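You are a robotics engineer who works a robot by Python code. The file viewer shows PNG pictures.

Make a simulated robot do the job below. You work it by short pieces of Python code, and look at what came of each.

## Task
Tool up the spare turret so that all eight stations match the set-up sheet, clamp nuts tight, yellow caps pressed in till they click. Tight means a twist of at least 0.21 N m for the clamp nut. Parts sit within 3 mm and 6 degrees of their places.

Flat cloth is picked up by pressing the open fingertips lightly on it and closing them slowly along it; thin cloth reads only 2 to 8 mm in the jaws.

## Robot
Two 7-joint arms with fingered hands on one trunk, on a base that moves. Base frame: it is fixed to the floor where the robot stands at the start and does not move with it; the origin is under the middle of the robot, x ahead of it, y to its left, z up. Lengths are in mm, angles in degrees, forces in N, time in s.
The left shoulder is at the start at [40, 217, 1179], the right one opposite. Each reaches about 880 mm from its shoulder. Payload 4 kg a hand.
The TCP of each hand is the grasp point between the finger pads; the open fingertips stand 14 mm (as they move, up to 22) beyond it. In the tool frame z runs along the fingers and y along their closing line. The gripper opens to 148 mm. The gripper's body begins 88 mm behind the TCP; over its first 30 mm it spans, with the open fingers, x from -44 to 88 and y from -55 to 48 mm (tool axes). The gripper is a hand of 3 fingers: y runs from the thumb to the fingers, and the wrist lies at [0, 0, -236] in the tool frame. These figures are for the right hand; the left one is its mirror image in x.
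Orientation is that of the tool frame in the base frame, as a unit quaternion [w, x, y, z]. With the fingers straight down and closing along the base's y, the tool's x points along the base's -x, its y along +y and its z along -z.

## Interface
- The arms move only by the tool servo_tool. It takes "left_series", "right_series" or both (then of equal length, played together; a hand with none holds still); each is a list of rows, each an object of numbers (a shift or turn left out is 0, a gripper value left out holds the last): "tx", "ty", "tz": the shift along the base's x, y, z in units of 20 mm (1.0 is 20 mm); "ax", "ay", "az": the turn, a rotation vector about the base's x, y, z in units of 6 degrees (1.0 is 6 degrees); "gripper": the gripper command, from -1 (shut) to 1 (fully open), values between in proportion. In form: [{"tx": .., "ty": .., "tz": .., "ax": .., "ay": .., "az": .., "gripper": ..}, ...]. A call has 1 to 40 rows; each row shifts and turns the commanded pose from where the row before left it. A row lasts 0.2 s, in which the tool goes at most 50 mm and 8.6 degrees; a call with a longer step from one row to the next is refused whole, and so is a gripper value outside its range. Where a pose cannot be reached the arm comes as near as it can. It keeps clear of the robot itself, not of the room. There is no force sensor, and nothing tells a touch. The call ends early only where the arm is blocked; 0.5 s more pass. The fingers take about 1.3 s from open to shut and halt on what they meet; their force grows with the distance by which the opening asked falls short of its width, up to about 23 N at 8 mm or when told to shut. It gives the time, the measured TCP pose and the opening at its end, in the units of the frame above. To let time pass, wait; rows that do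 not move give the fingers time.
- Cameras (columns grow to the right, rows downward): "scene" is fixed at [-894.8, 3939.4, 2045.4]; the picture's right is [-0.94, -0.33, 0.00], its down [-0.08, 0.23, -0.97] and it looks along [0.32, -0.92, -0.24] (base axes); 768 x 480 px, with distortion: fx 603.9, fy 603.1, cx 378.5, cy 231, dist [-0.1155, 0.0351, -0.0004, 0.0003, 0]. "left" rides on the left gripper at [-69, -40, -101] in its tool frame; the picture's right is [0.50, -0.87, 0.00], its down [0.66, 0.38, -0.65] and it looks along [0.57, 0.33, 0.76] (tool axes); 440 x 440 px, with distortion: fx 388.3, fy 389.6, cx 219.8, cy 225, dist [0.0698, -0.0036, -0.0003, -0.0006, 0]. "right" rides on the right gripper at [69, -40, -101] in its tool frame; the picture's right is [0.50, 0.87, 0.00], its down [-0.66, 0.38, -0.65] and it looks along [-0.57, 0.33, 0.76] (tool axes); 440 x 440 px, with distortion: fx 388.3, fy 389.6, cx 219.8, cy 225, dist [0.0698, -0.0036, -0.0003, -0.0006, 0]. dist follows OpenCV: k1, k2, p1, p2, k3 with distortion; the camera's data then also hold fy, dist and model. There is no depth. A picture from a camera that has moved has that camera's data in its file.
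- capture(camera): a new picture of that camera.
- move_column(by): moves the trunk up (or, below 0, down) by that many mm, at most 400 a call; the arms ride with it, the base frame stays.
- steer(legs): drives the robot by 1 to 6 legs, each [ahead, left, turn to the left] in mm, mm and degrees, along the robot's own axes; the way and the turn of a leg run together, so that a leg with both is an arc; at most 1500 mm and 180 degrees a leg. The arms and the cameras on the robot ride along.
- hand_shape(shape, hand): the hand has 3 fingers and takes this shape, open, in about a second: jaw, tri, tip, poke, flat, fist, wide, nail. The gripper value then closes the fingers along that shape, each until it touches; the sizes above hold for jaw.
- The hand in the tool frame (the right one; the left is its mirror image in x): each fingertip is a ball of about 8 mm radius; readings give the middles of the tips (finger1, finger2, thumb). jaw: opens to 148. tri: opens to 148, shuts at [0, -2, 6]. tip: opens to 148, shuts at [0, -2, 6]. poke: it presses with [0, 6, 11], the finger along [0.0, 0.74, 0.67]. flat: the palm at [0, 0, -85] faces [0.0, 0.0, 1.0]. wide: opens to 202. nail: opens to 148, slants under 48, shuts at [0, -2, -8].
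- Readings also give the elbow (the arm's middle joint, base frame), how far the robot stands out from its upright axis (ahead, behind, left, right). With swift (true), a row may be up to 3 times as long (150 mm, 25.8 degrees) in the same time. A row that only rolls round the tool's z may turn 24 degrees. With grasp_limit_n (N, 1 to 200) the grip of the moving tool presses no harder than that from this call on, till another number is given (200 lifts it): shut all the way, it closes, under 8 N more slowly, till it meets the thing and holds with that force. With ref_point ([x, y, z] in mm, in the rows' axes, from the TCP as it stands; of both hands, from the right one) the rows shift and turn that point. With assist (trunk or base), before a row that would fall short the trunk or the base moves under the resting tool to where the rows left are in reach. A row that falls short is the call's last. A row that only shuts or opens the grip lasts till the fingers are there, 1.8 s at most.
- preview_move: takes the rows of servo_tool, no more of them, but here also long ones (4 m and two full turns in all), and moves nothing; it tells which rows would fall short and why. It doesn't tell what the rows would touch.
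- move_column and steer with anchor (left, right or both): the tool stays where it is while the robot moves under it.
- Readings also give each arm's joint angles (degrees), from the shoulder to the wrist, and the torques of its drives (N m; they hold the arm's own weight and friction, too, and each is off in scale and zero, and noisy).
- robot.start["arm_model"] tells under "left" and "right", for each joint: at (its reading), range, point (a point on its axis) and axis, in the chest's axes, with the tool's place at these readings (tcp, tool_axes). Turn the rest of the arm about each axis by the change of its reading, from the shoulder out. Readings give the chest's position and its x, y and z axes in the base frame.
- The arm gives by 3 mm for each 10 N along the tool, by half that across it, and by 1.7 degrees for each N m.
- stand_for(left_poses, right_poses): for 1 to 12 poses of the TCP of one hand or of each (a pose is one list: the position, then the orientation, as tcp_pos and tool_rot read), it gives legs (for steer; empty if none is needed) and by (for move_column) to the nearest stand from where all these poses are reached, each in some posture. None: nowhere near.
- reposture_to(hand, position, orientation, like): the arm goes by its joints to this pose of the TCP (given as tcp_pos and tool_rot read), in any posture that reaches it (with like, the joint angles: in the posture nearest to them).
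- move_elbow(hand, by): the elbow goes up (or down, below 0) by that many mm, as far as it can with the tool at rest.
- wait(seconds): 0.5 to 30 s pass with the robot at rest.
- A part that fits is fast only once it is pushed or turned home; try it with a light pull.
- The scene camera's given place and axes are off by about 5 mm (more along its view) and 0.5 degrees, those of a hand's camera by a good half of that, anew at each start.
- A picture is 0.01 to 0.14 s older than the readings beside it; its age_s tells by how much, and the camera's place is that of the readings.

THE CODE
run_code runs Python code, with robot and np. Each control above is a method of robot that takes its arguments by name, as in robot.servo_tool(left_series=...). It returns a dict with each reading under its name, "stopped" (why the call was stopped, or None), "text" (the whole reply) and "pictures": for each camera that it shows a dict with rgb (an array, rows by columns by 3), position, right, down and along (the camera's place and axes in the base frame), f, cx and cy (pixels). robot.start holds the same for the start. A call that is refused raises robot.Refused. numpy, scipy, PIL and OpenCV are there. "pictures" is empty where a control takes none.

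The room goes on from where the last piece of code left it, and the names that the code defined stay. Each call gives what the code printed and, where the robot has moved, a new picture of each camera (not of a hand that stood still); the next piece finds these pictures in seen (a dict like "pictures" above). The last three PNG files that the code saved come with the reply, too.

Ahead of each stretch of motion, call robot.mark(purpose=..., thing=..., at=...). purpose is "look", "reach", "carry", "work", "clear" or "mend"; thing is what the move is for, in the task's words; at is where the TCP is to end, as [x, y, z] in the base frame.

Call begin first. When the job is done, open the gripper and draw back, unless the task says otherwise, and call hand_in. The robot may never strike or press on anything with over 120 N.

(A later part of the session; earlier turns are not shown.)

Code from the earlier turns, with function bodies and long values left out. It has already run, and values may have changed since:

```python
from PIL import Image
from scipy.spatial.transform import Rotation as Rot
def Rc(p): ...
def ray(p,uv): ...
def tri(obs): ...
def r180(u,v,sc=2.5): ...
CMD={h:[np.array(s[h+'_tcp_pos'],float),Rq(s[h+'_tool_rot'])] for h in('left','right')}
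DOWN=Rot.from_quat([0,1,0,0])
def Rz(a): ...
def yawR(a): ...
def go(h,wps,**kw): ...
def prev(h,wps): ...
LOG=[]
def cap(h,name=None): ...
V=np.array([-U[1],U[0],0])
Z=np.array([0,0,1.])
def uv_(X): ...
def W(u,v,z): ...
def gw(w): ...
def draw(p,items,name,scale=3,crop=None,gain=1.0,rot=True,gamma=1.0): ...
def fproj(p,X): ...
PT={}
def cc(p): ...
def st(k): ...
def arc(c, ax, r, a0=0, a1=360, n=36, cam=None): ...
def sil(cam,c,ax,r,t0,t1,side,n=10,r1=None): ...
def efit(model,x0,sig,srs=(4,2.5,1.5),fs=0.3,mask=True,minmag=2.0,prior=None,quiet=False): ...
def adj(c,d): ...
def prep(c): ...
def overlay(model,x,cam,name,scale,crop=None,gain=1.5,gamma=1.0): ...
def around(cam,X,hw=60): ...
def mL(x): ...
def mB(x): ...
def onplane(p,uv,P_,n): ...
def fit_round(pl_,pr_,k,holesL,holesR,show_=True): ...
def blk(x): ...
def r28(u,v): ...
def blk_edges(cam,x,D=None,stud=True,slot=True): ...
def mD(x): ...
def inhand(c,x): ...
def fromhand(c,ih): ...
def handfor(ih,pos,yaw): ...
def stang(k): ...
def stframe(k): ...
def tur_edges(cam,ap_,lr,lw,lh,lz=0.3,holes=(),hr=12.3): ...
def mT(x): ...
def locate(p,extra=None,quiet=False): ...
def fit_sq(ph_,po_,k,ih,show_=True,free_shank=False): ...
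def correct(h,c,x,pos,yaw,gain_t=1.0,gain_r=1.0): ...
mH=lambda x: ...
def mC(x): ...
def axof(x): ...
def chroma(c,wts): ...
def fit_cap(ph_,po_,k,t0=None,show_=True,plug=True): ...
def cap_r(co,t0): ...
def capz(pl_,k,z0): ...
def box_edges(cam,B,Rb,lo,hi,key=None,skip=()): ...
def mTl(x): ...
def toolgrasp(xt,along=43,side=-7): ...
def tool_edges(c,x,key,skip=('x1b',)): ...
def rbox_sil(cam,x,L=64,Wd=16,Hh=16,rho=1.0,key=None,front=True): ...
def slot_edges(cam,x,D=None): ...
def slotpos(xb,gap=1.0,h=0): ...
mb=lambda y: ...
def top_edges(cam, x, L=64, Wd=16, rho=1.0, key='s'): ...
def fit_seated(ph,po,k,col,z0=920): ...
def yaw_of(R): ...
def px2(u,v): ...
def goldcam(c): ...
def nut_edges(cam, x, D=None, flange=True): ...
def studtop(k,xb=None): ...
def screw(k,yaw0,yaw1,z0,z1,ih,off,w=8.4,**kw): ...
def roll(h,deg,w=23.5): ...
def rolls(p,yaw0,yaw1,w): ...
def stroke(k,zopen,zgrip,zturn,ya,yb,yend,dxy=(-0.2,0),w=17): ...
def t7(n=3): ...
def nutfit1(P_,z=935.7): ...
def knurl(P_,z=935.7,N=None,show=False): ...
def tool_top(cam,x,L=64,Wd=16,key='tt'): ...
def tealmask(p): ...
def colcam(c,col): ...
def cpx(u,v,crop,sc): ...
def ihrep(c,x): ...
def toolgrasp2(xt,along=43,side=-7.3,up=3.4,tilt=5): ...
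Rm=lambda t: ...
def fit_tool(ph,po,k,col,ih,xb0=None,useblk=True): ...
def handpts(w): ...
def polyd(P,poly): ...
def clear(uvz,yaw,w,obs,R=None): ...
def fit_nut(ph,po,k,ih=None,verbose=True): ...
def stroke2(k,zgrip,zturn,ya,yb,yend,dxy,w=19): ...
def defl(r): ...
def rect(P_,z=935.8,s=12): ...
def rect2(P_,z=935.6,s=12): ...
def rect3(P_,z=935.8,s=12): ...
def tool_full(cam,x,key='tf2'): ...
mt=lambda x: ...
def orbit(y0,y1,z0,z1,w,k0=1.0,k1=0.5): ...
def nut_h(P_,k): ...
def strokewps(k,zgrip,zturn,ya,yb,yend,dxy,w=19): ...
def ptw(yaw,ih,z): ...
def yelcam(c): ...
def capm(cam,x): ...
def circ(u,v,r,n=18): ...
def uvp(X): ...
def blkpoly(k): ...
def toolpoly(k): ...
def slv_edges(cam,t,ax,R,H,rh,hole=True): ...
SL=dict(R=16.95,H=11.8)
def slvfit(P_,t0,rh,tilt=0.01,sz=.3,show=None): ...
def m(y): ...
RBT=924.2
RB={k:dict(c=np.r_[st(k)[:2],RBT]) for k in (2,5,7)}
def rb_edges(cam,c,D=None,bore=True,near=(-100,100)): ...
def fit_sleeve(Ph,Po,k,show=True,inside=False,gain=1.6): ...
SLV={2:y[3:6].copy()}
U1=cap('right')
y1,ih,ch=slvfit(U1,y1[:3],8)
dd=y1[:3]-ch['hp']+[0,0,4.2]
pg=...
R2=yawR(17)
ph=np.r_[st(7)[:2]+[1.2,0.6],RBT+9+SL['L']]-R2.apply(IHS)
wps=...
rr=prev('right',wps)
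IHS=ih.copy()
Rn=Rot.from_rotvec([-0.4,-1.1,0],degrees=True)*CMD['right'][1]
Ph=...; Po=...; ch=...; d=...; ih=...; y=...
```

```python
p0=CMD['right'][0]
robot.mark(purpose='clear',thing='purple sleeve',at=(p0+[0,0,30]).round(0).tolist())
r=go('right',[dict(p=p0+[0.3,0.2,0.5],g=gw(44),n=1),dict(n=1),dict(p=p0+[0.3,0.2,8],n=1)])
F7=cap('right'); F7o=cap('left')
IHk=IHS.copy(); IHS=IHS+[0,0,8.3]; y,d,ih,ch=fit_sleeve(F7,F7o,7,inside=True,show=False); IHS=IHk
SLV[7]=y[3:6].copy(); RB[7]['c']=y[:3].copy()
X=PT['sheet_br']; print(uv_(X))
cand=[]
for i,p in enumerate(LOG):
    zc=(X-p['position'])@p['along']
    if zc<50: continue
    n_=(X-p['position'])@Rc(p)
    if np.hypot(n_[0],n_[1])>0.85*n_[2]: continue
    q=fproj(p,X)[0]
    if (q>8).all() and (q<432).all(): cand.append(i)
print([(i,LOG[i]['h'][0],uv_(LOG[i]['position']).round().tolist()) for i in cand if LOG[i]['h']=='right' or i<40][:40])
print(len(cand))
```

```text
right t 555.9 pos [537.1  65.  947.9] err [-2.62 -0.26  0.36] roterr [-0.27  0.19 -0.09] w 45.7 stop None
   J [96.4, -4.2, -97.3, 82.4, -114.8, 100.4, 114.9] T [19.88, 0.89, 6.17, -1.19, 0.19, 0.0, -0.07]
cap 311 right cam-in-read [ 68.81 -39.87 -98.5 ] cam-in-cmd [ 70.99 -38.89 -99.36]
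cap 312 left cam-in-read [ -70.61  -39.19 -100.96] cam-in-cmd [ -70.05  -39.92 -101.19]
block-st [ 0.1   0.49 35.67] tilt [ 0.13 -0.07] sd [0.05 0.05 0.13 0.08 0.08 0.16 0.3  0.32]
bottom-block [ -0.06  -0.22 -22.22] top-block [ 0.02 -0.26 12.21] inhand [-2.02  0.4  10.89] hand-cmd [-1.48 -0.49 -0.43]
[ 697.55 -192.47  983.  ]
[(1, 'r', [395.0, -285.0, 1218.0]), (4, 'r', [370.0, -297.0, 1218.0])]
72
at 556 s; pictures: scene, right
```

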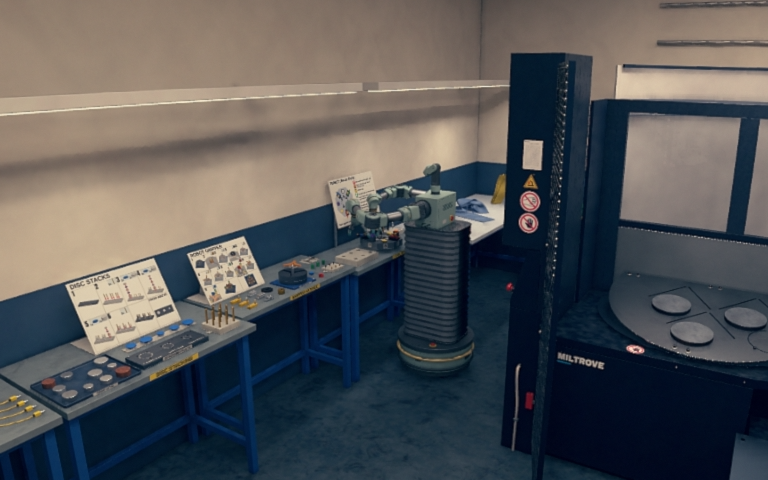

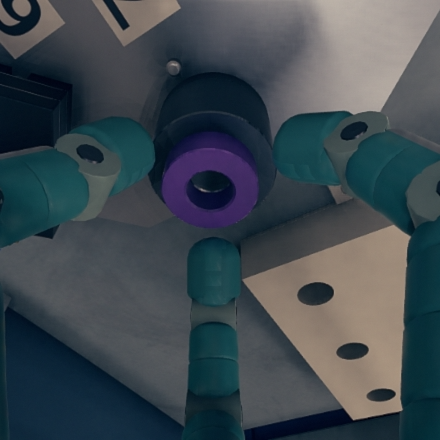

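```python
cl=locate(LOG[286],quiet=True); c4_=cc(LOG[4]); c1_=cc(LOG[1])
crl=around(cl,X,30); cr4=around(c4_,X,30); cr1=around(c1_,X,30)
ims=[draw(c,[('p',fproj(c,X),(255,0,0))],None,9,cr,1.0) for c,cr in ((cl,crl),(c4_,cr4),(c1_,cr1))]
Image.fromarray(np.hstack(ims)).save('a.png'); print(crl,cr4,cr1)
draw(cl,[],'b.png',2.4,None,1.2); draw(c4_,[],'c.png',2.4,None,1.2)
```

```text
(266, 270, 326, 330) (296, 351, 356, 411) (208, 342, 268, 402)
at 556 s; pictures: a.png, b.png, c.png
```

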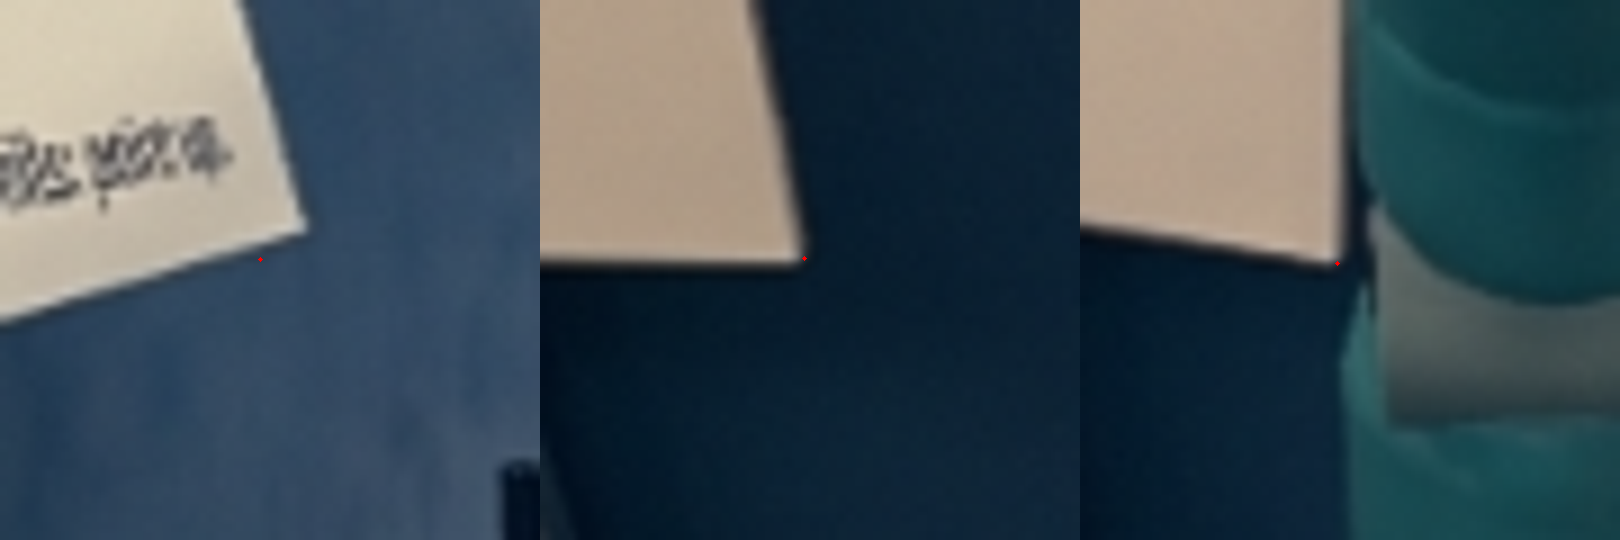

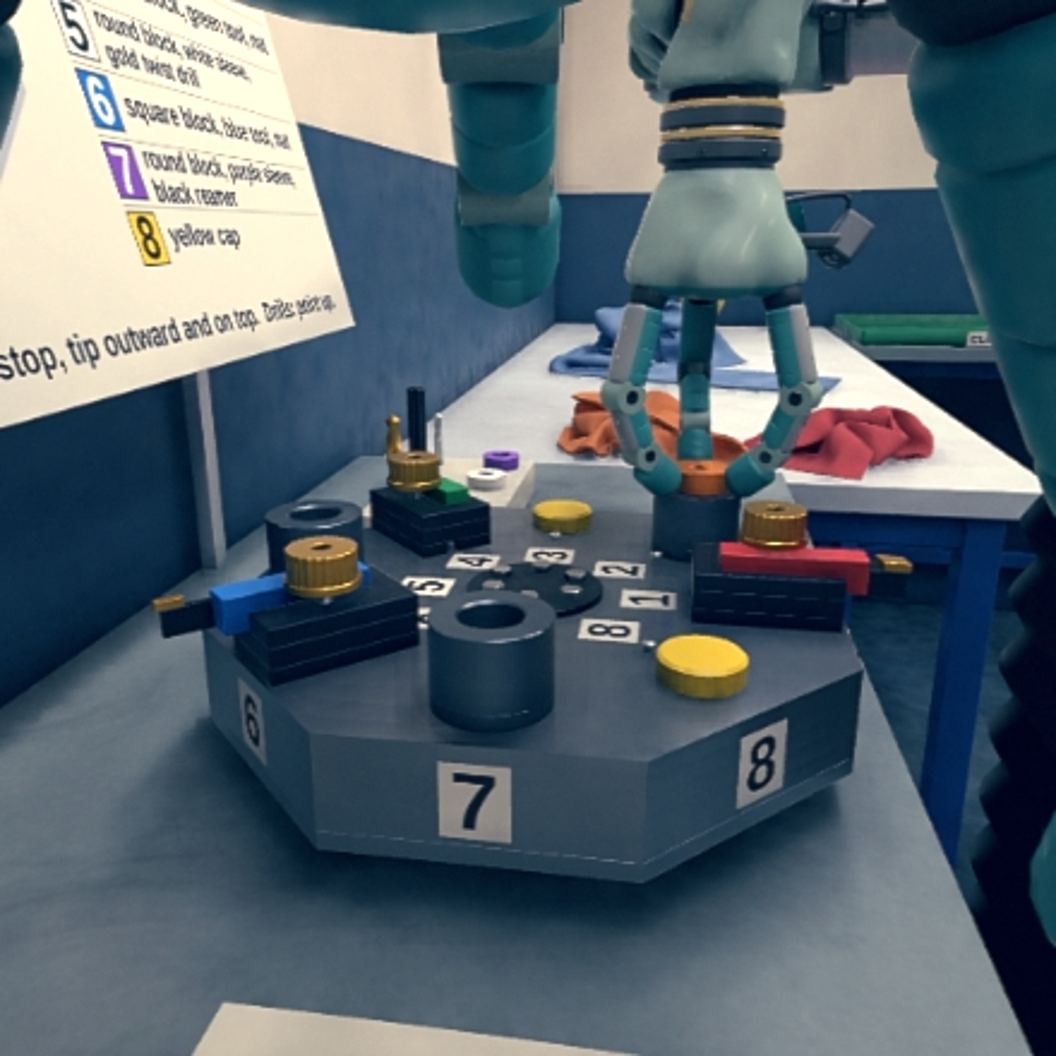

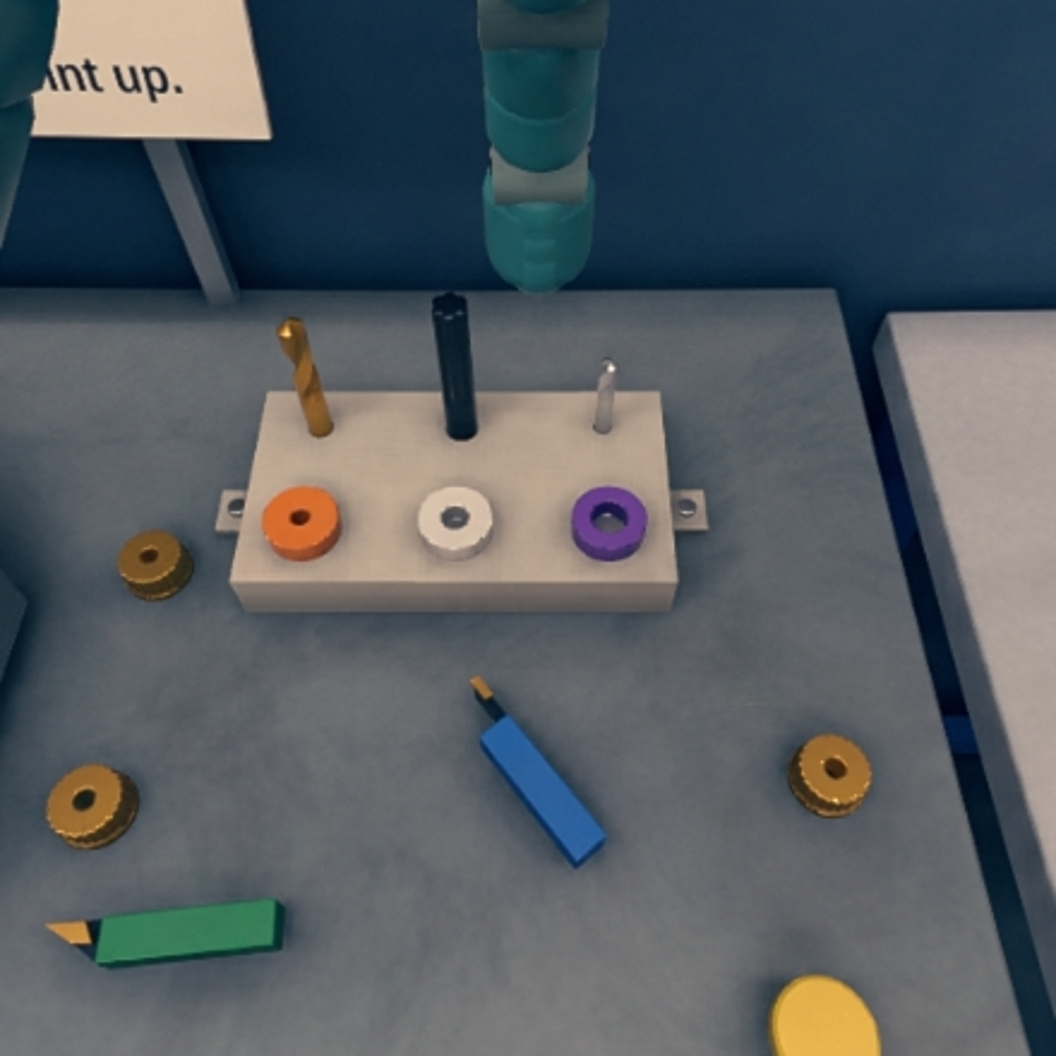

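```python
Xc,e=tri([(cl,cpx(308,230,crl,9)),(c4_,cpx(267,265,cr4,9)),(c1_,cpx(261,264,cr1,9))]); print('corner',uv_(Xc),e)
# right edge of the sheet, seen by the left camera, on the plane V=corner
def onV(c,uv,v):
    o,d=ray(c,uv); return o+d*(v-o@V)/(d@V)
Vc=uv_(Xc)[1]
print('edge',[uv_(onV(cl,r180(a,b,2.4),Vc)).round(1).tolist() for a,b in ((354,326),(300,125),(267,12))])
# drills: axis fit from several pictures
def rod_edges(cam,b,ax,r,t0,t1,n=10): return [(cam,sil(cam,b,ax,r,t0,t1,s,n)) for s in (1,-1)]
def hp_(i): return prep(cc(LOG[i]))
DR={'gold':dict(b=W(659.5,-190,848.4),r=6,top=925),'ream':dict(b=W(659.5,-260,848.4),r=8,top=934),'silv':dict(b=W(659.5,-330,848.4),r=4,top=899)}
for nm,ids in (('gold',(276,277,278)),('ream',(289,290,292)),('silv',(301,302,304))):
    ims=[]
    for i in ids:
        c=hp_(i); D=DR[nm]; it=[('l',fproj(c,Pw),(255,60,60)) for _,Pw in rod_edges(c,D['b'],Z,D['r'],0,D['top']-848.4)]
        ims.append(draw(c,it,None,2.2,(0,190,160,440),1.8))
    globals()['im_'+nm]=np.hstack(ims)
Image.fromarray(np.vstack([im_gold,im_ream])).save('a.png');Image.fromarray(im_silv).save('b.png')
```

```text
corner [ 688.43 -195.48  989.2 ] [0.4, 0.3, 0.7]
edge [[689.6, -195.5, 988.4], [721.0, -195.5, 1128.4], [738.6, -195.5, 1199.1]]
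at 556 s; pictures: a.png, b.png
```

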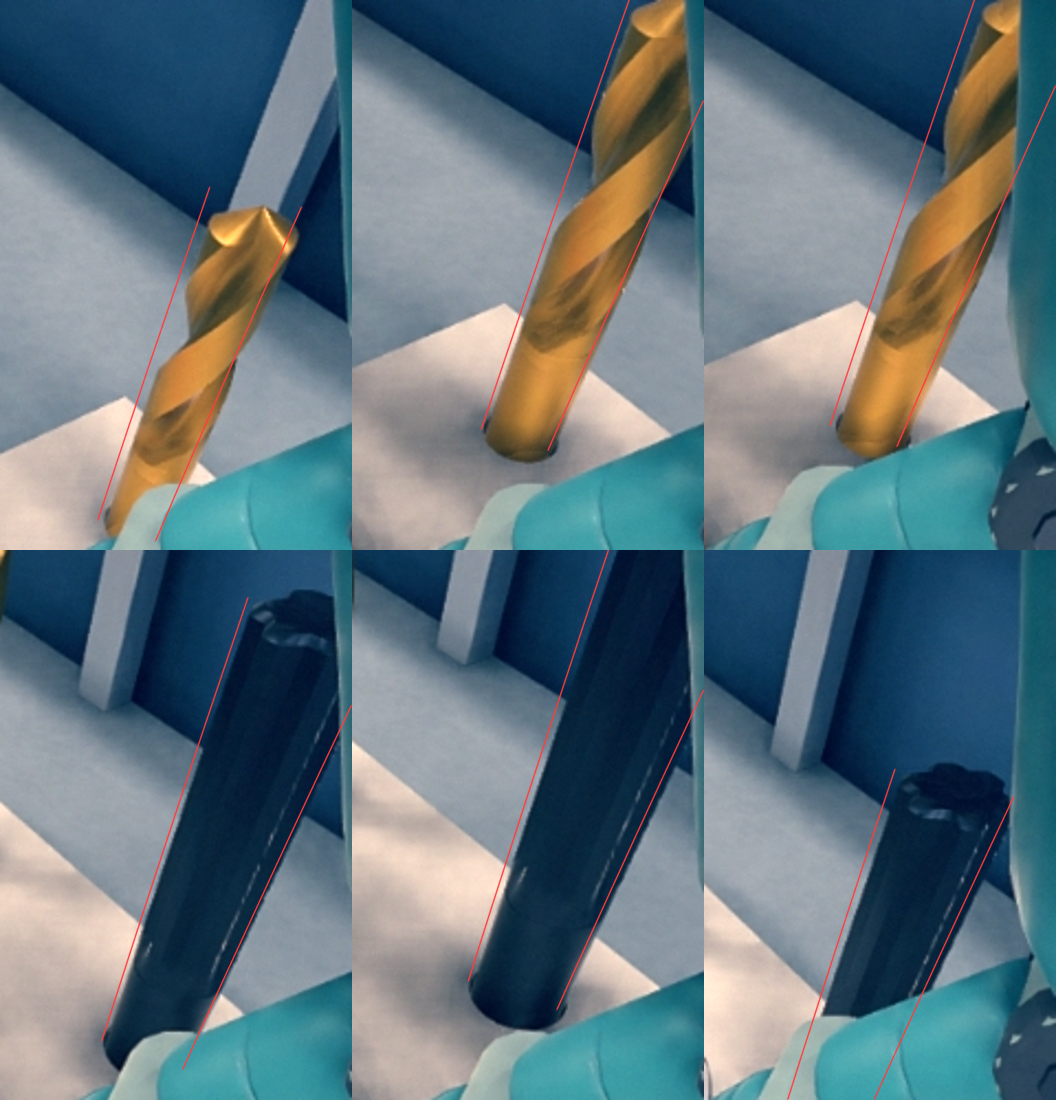

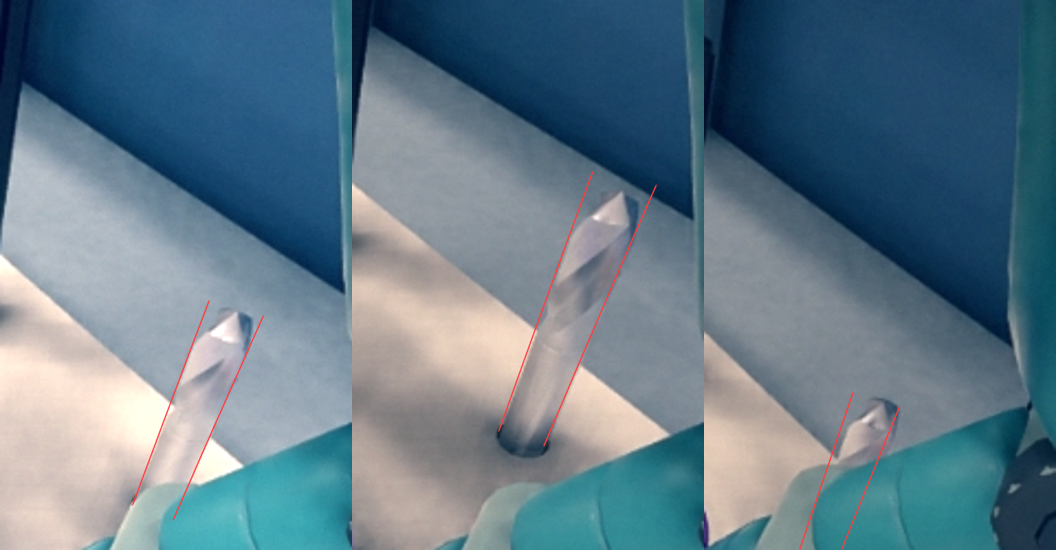

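```python
def sheetd(P):
    # distance of points (U,V,z) from the sheet, a slab 8 mm thick
    n=np.array([1,0,-.23]);n/=np.linalg.norm(n); e=np.array([.23,0,1]);e/=np.linalg.norm(e)
    Q=P-[688.4,-195.5,989.2]; a=Q@n; b=Q@e; v=Q[:,1]
    return np.sqrt(np.maximum(np.maximum(-a,a-8),0)**2+np.maximum(-b,0)**2+np.maximum(-v,0)**2)
def handall(w):
    P=handpts(w); ex=[(r_*np.cos(a),r_*np.sin(a),z_) for r_,z_ in((50,92),(50,110),(42,135),(34,160),(36,190),(48,215),(55,240),(55,280)) for a in np.radians(np.arange(0,360,10))]
    return np.vstack([P[:-18],ex])
def tiltR(yaw,th): return Rot.from_rotvec(-th*V,degrees=True)*yawR(yaw)   # wrist leans toward -U
def hworld(uvz,R,w): return (Rz(13.3)*R*DOWN.inv()).apply(handall(w))+uvz
print((Rz(13.3)*tiltR(17,10)).apply([0,0,-1]))
for yw in (-37,-23,-13,17):
    print('reamer',yw,[round(sheetd(hworld(np.array([659.5,-260,z]),yawR(yw),w)).min(),1) for z,w in ((958,32),(916,32),(950,16))])
for yw in (17,32,47,62,77,107):
    for th in (10,14,18):
        print('gold',yw,th,[round(sheetd(hworld(np.array([658,-192,z]),tiltR(yw,th),w)).min(),1) for z,w in ((930,28),(910,28),(925,12),(945,12))])
```

```text
[-0.17 -0.    0.98]
reamer -37 [np.float64(27.2), np.float64(22.7), np.float64(26.3)]
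reamer -23 [np.float64(27.5), np.float64(22.6), np.float64(26.4)]
reamer -13 [np.float64(26.4), np.float64(22.6), np.float64(26.4)]
reamer 17 [np.float64(10.0), np.float64(17.0), np.float64(12.8)]
gold 17 10 [np.float64(4.0), np.float64(1.7), np.float64(5.1), np.float64(2.1)]
gold 17 14 [np.float64(7.1), np.float64(9.0), np.float64(10.6), np.float64(5.2)]
gold 17 18 [np.float64(10.4), np.float64(16.3), np.float64(13.8), np.float64(8.7)]
gold 32 10 [np.float64(6.4), np.float64(1.9), np.float64(5.3), np.float64(9.7)]
gold 32 14 [np.float64(13.7), np.float64(9.2), np.float64(12.5), np.float64(16.7)]
gold 32 18 [np.float64(20.9), np.float64(16.5), np.float64(19.8), np.float64(17.2)]
gold 47 10 [np.float64(6.2), np.float64(1.7), np.float64(5.1), np.float64(7.2)]
gold 47 14 [np.float64(9.6), np.float64(9.0), np.float64(8.7), np.float64(6.7)]
gold 47 18 [np.float64(10.6), np.float64(12.9), np.float64(10.5), np.float64(7.5)]
gold 62 10 [np.float64(0.0), np.float64(0.0), np.float64(0.0), np.float64(0.0)]
gold 62 14 [np.float64(0.0), np.float64(0.0), np.float64(0.0), np.float64(0.0)]
gold 62 18 [np.float64(0.0), np.float64(0.4), np.float64(0.0), np.float64(0.0)]
gold 77 10 [np.float64(0.0), np.float64(0.0), np.float64(0.0), np.float64(0.0)]
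gold 77 14 [np.float64(0.0), np.float64(0.0), np.float64(0.0), np.float64(0.0)]
gold 77 18 [np.float64(0.0), np.float64(0.0), np.float64(0.0), np.float64(0.0)]
gold 107 10 [np.float64(0.0), np.float64(0.0), np.float64(0.0), np.float64(0.0)]
gold 107 14 [np.float64(0.0), np.float64(0.0), np.float64(0.0), np.float64(0.0)]
gold 107 18 [np.float64(0.0), np.float64(1.9), np.float64(0.0), np.float64(0.0)]
at 556 s; pictures: none, as the robot has not moved
```

```python
p0=CMD['right'][0]; rt=W(659.5,-260.8,934); hov=np.r_[rt[:2]+[0.6,0],960]
wps=[dict(p=p0+[0,0,24],v=18),dict(p=W(520,140,982),v=35),dict(p=W(565,-80,985),R=yawR(-8),g=gw(32)),dict(p=W(615,-255,974),R=yawR(-20)),dict(p=hov+[-4,0,4],v=25),dict(p=hov,v=8)]
rr=prev('right',wps)
if 'every row is in reach' in rr['text']:
    robot.mark(purpose='reach',thing='black reamer',at=np.r_[rt[:2],916].round(0).tolist())
    r=go('right',wps)
    D0=cap('right'); D0o=cap('left'); ch=prep(cc(D0)); co=locate(D0o,quiet=True); D=DR['ream']
    it=lambda c:[('l',fproj(c,Pw),(255,60,60)) for _,Pw in rod_edges(c,D['b'],Z,D['r'],0,D['top']-848.4)]
    draw(ch,it(ch),'a.png',2.4,None,1.6); draw(co,it(co),'b.png',10,around(co,rt,45),1.6)
```

```text
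18 every row is in reach
right fingertips at the last pose, as now bent (base frame): [[563.0, -383.0, 955.0], [612.0, -401.0, 954.0], [572.0, -433.0, 954.0]]
right t 560.7 pos [ 583.2 -405.6  960.5] err [ 0.79 -0.08  0.5 ] roterr [ 0.15  0.21 -0.15] w 32.1 stop None
   J [98.8, 38.7, -104.2, 64.6, -112.1, 102.7, 89.6] T [20.9, -1.22, 5.25, -1.3, 0.01, -0.17, -0.01]
cap 313 right cam-in-read [  70.72  -39.4  -101.15] cam-in-cmd [  69.62  -39.15 -101.9 ]
cap 314 left cam-in-read [ -70.61  -39.19 -100.96] cam-in-cmd [ -69.69  -39.75 -101.06]
at 561 s; pictures: scene, right, a.png, b.png
```

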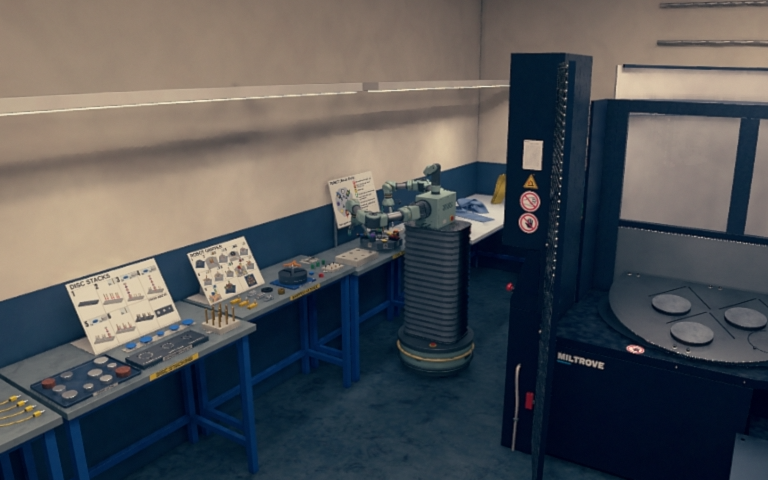

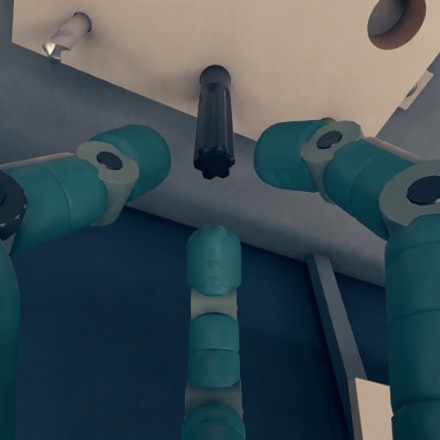

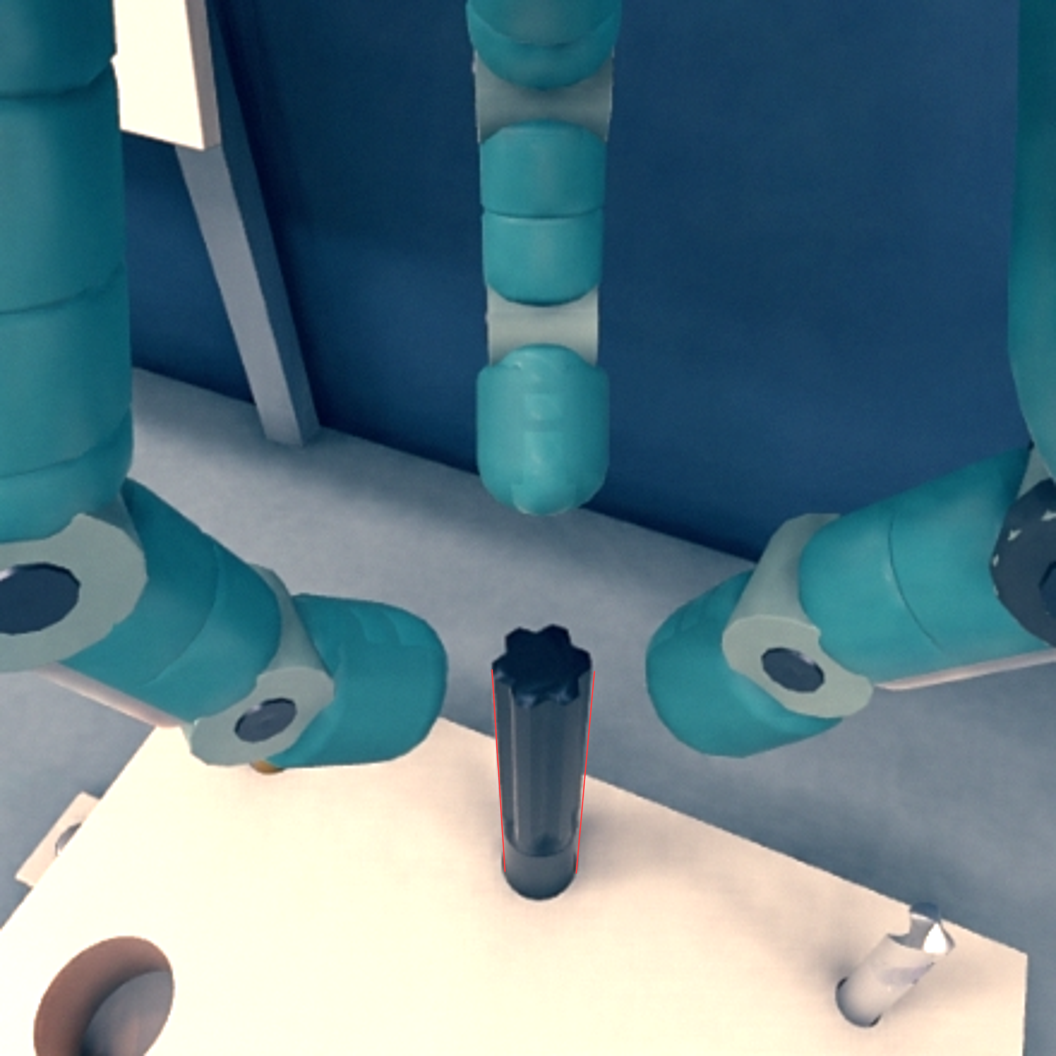

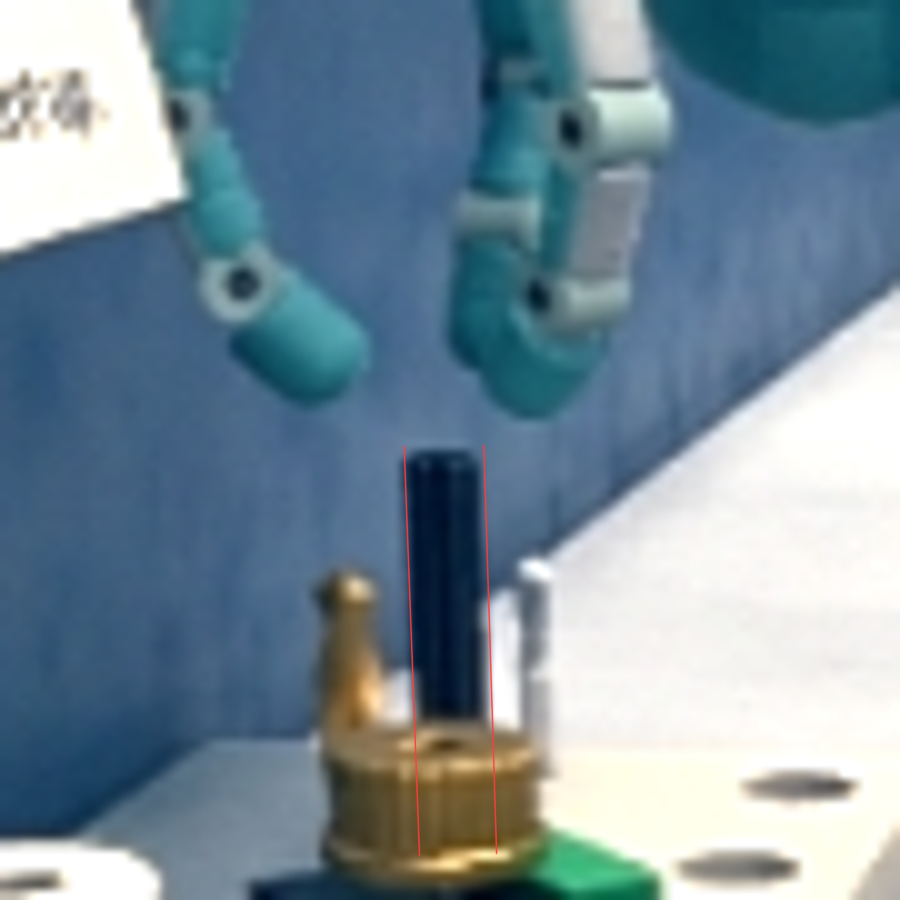

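```python
cs=[hp_(i) for i in (289,290,292)]
def m(y):
    b=np.r_[y[:2],848.4]; ax=axof(y[2:4]); out=rod_edges(ch,b,ax,y[4],4,78,12)+[(ch,arc(b,Z,8.5,-70,70,12,cam=ch)),(ch,arc(b+ax*(y[5]-848.4-1),ax,y[4],0,345,24,cam=ch))]
    out+=rod_edges(co,b,ax,y[4]-.6,55,80,8)+[(co,arc(b+ax*(y[5]-848.4),ax,6.5,140,220,5,cam=co))]
    for j,c in enumerate(cs): out+=rod_edges(adj(c,np.r_[y[6+3*j:9+3*j],0,0,0]),b,ax,y[4],20,70,10)
    return out
y,sd=efit(m,np.r_[DR['ream']['b'][:2],0,0,7.8,933.5,np.zeros(9)],[2,2,1,1,.4,1]+[.6]*9,srs=(4,2.5,1.5)); print(y[:6],sd[:6],uv_(np.r_[y[:2],0]))
g_=np.r_[y[:2],848.4]+axof(y[2:4])*(910-848.4); print('grip point',g_,'rel hand',g_-ch['hp'],'hand-cmd',ch['hp']-CMD['right'][0])
overlay(m,y,ch,'a.png',6,around(ch,g_,75),1.6)
```

```text
fit n/med [(10, -0.24, 0.24), (11, 0.23, 0.23), (12, 0.03, 0.05), (10, -0.04, 0.27), (8, 0.08, 0.08), (8, 0.12, 0.12), (5, -0.27, 0.27), (10, 0.03, 0.11), (10, 0.01, 0.07), (6, 0.38, 0.38), (10, -0.07, 0.08), (4, 0.16, 0.16), (8, -0.02, 0.07)]
[ 583.73 -404.15   -0.84   -0.3     7.86  932.22] [0.08 0.07 0.15 0.08 0.03 0.33] [ 661.05 -259.03    0.  ]
grip point [ 582.83 -404.48  909.99] rel hand [  0.35   0.75 -50.54] hand-cmd [0.06 0.29 0.53]
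at 561 s; pictures: a.png
```

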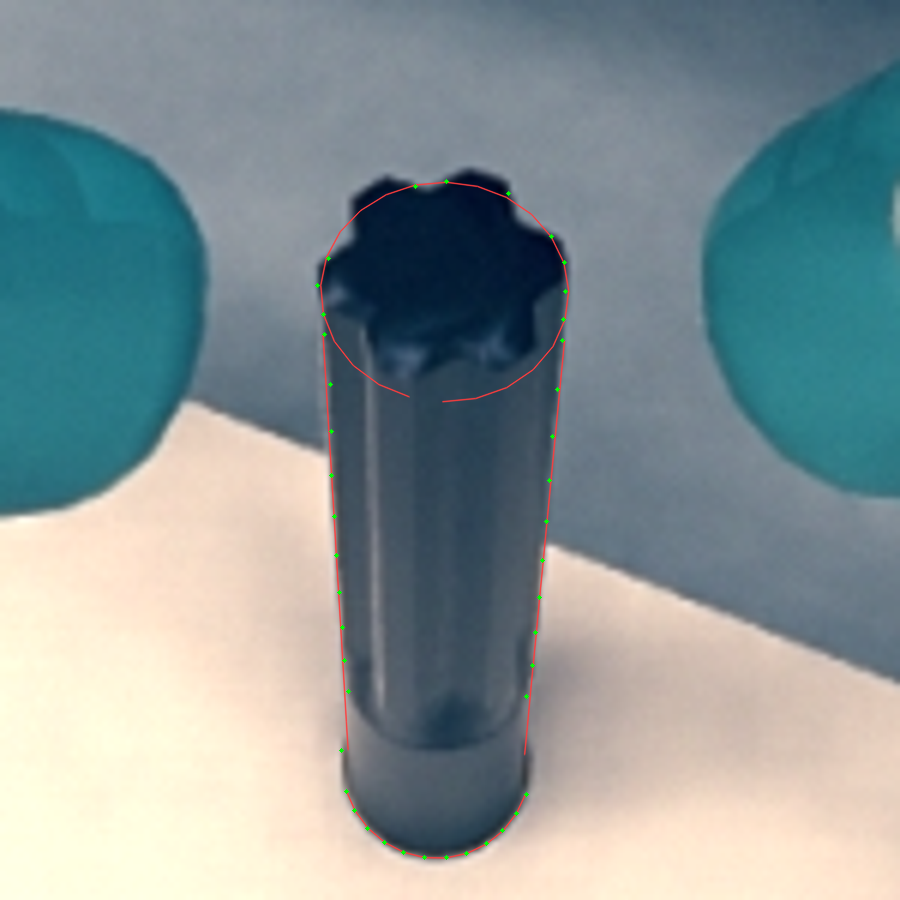

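```python
DR['ream'].update(b=np.r_[y[:2],848.4],r=7.86,top=933.3)
pg=np.r_[CMD['right'][0][:2]+[1.3,1.2],915.5]
r=go('right',[dict(p=pg+[0,0,30],v=10),dict(p=pg,v=10),dict(n=1)])
D1=cap('right'); D1o=cap('left'); ch=prep(cc(D1)); co=locate(D1o,quiet=True)
def m(y):
    b=np.r_[y[:2],848.4]; ax=axof(y[2:4]); return rod_edges(ch,b,ax,7.86,4,78,16)+[(ch,arc(b,Z,8.5,-70,70,12,cam=ch))]
y1,sd=efit(m,np.r_[y[:2],-.4,-.2],[2,2,.3,.3],srs=(4,2.5,1.5)); g_=np.r_[y1[:2],848.4]+axof(y1[2:4])*(910-848.4); print(y1,'rel hand',g_-ch['hp'],'hand-cmd',ch['hp']-CMD['right'][0])
overlay(m,y1,ch,'a.png',4,around(ch,g_,110),1.6); draw(co,[],'b.png',10,around(co,g_,45),1.6)
```

```text
right t 562.4 pos [ 583.5 -404.9  916.4] err [-0.21 -0.58  0.9 ] roterr [ 0.15  0.21 -0.39] w 32.1 stop None
   J [93.7, 38.6, -103.1, 64.5, -112.6, 97.8, 92.3] T [20.3, -0.35, 5.34, -1.06, 0.1, -0.14, -0.05]
cap 315 right cam-in-read [ 70.04 -38.77 -99.35] cam-in-cmd [  69.88  -39.03 -100.5 ]
cap 316 left cam-in-read [ -68.    -39.19 -102.49] cam-in-cmd [ -68.87  -40.33 -101.51]
  fit n/med [(13, -0.25, 0.25), (15, 0.16, 0.16), (12, 0.05, 0.08)]
[ 583.93 -404.83   -0.17   -0.11] rel hand [ 0.52 -0.69 -5.57] hand-cmd [-0.48  0.06  0.06]
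at 562 s; pictures: scene, right, a.png, b.png
```

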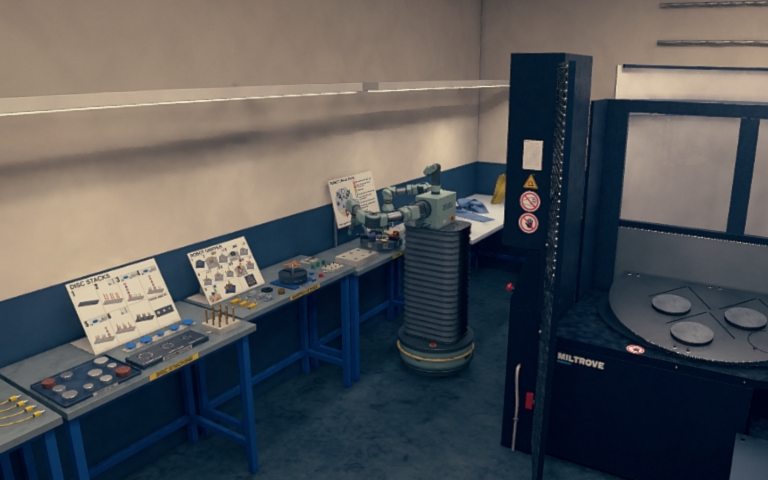

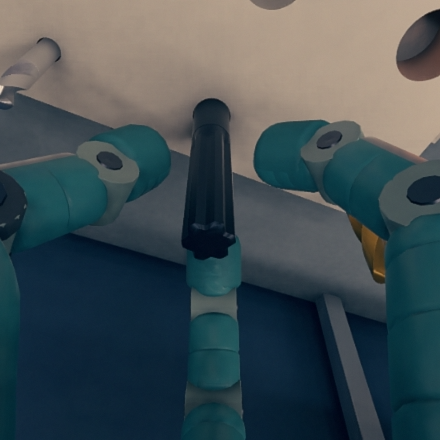

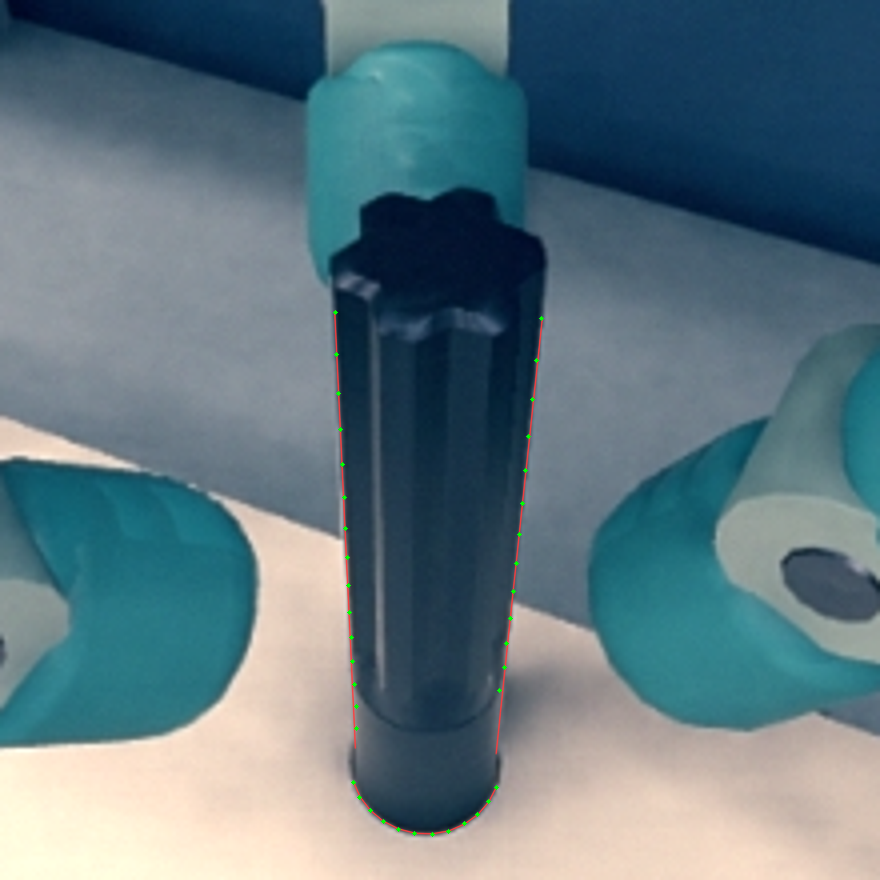

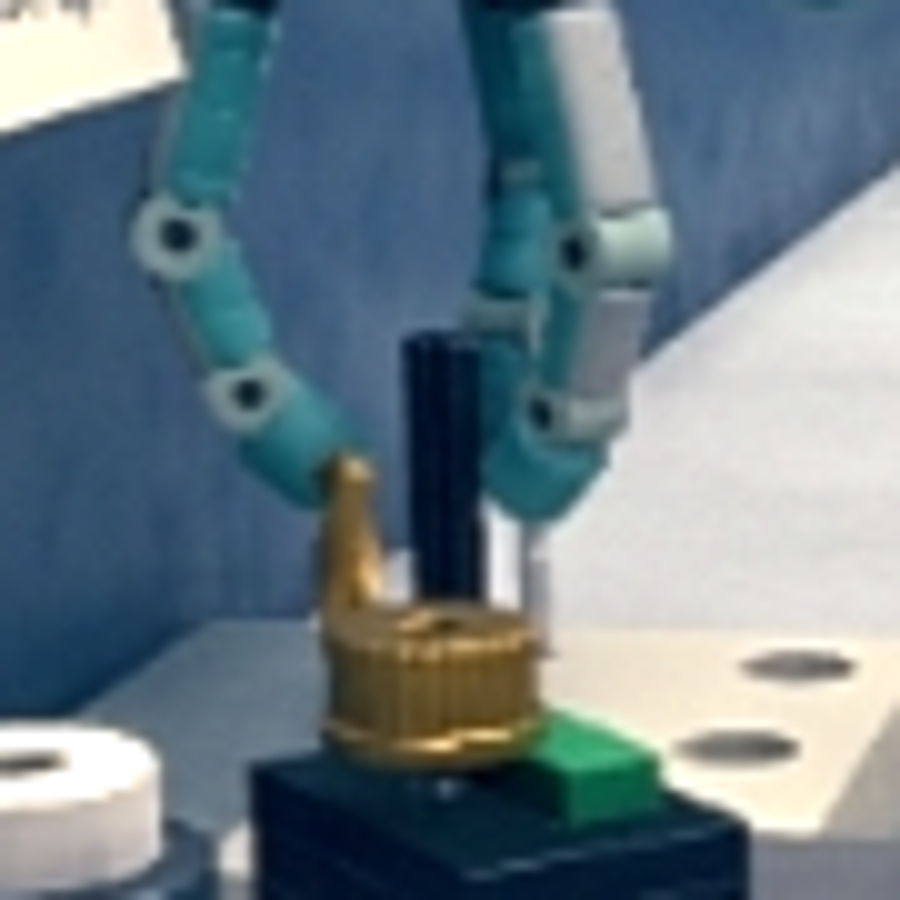

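```python
r=go('right',[dict(g=-1,n=1)],grasp_limit_n=12); print(r['right_fingertips'])
D2=cap('right'); ch=prep(cc(D2))
def m(y):
    b=np.r_[y[:2],848.4]; ax=axof(y[2:4]); return rod_edges(ch,b,ax,7.86,4,78,24)+[(ch,arc(b,Z,8.5,-70,70,12,cam=ch))]
y2,sd=efit(m,y1,[2,2,.7,.7],srs=(4,2.5,1.5)); g_=np.r_[y2[:2],848.4]+axof(y2[2:4])*(910-848.4); print(y2,sd,'rel hand',g_-ch['hp'],'hand-cmd',ch['hp']-CMD['right'][0])
overlay(m,y2,ch,'a.png',4,around(ch,g_,110),1.6)
```

```text
right t 564.3 pos [ 583.2 -404.1  916.1] err [-0.51  0.22  0.6 ] roterr [ 0.17  0.32 -0.39] w 12.0 stop None
   J [93.7, 38.7, -103.1, 64.6, -112.6, 97.8, 92.3] T [22.07, -1.07, 5.75, -1.09, 0.09, -0.07, 0.0]
[[9.3, 5.5, 6.1], [-12.8, 7.6, 5.1], [0.2, -13.3, 5.5]]
cap 317 right cam-in-read [ 71.46 -40.65 -98.89] cam-in-cmd [ 71.68 -40.22 -99.9 ]
  fit n/med [(8, -0.26, 0.41), (11, 0.02, 0.18), (12, 0.05, 0.11)]
[ 582.75 -404.37    0.76    0.3 ] [0.08 0.07 0.39 0.09] rel hand [ 1.59  0.   -5.1 ] hand-cmd [-1.73  0.28 -0.41]
at 564 s; pictures: scene, right, a.png
```

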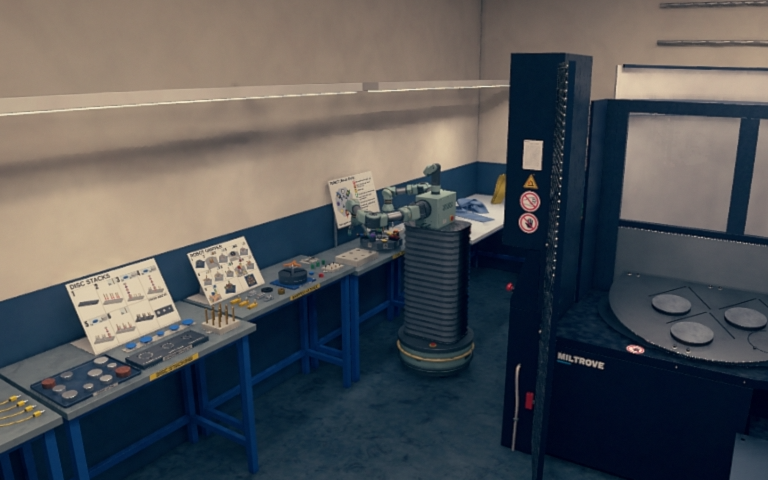

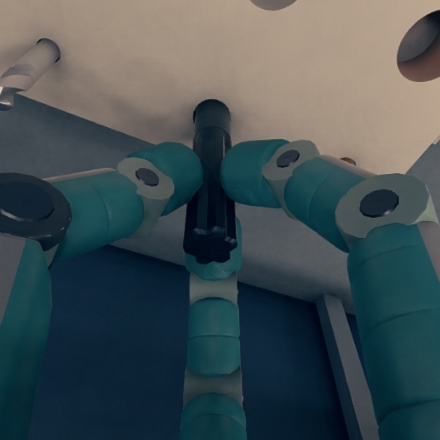

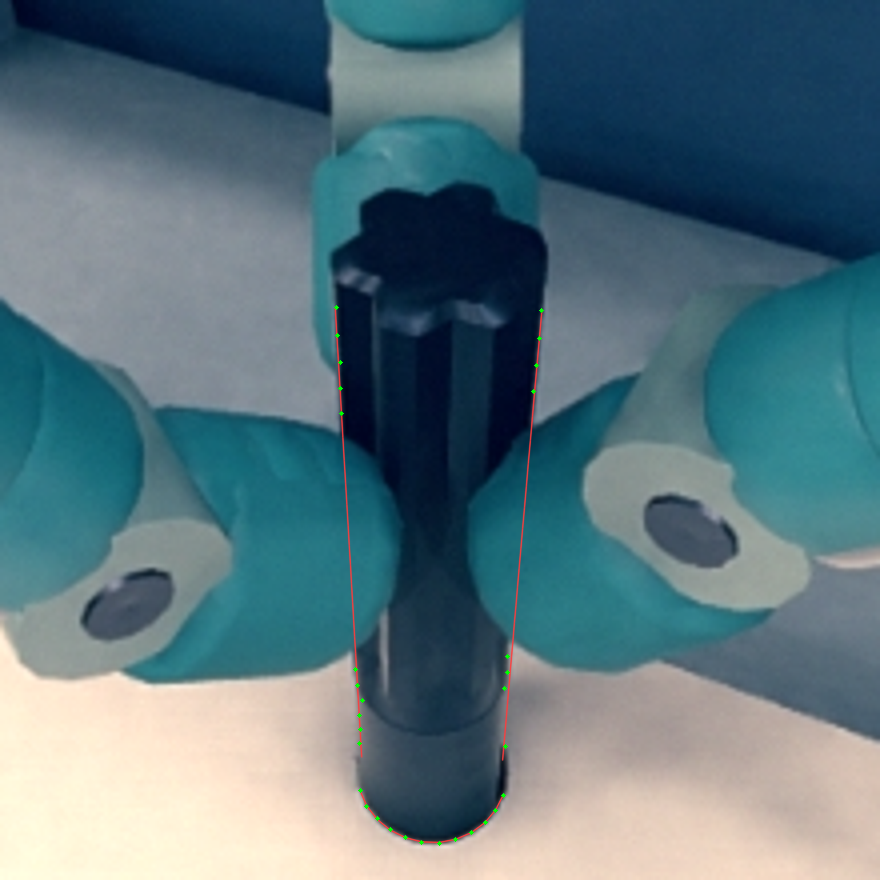

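```python
robot.mark(purpose='carry',thing='black reamer to station 7',at=np.r_[st(7)[:2],990].round(0).tolist())
r=go('right',[dict(p=pg+[0.2,0,6],n=2),dict(p=pg+[0.3,0,42],v=8)]); print(r['right_fingertips'])
D3=cap('right'); D3o=cap('left'); ch=prep(cc(D3)); co=locate(D3o,quiet=True)
draw(ch,[],'a.png',4,around(ch,ch['hp']-[0,0,25],130),1.6); draw(co,[],'b.png',10,around(co,ch['hp']-[0,0,30],45),1.6)
```

```text
right t 566.1 pos [ 583.3 -403.5  957.8] err [-0.71  0.82  0.3 ] roterr [ 0.04  0.23 -0.15] w 12.0 stop None
   J [98.4, 38.6, -103.9, 64.6, -112.3, 102.5, 90.0] T [22.25, -2.08, 5.25, -1.84, 0.12, -0.01, -0.09]
[[9.3, 5.5, 6.1], [-12.8, 7.6, 5.1], [0.2, -13.3, 5.5]]
cap 318 right cam-in-read [  69.64  -39.54 -100.7 ] cam-in-cmd [  70.3   -38.76 -101.3 ]
cap 319 left cam-in-read [ -68.    -39.19 -102.49] cam-in-cmd [ -68.83  -40.42 -101.51]
at 566 s; pictures: scene, right, a.png, b.png
```

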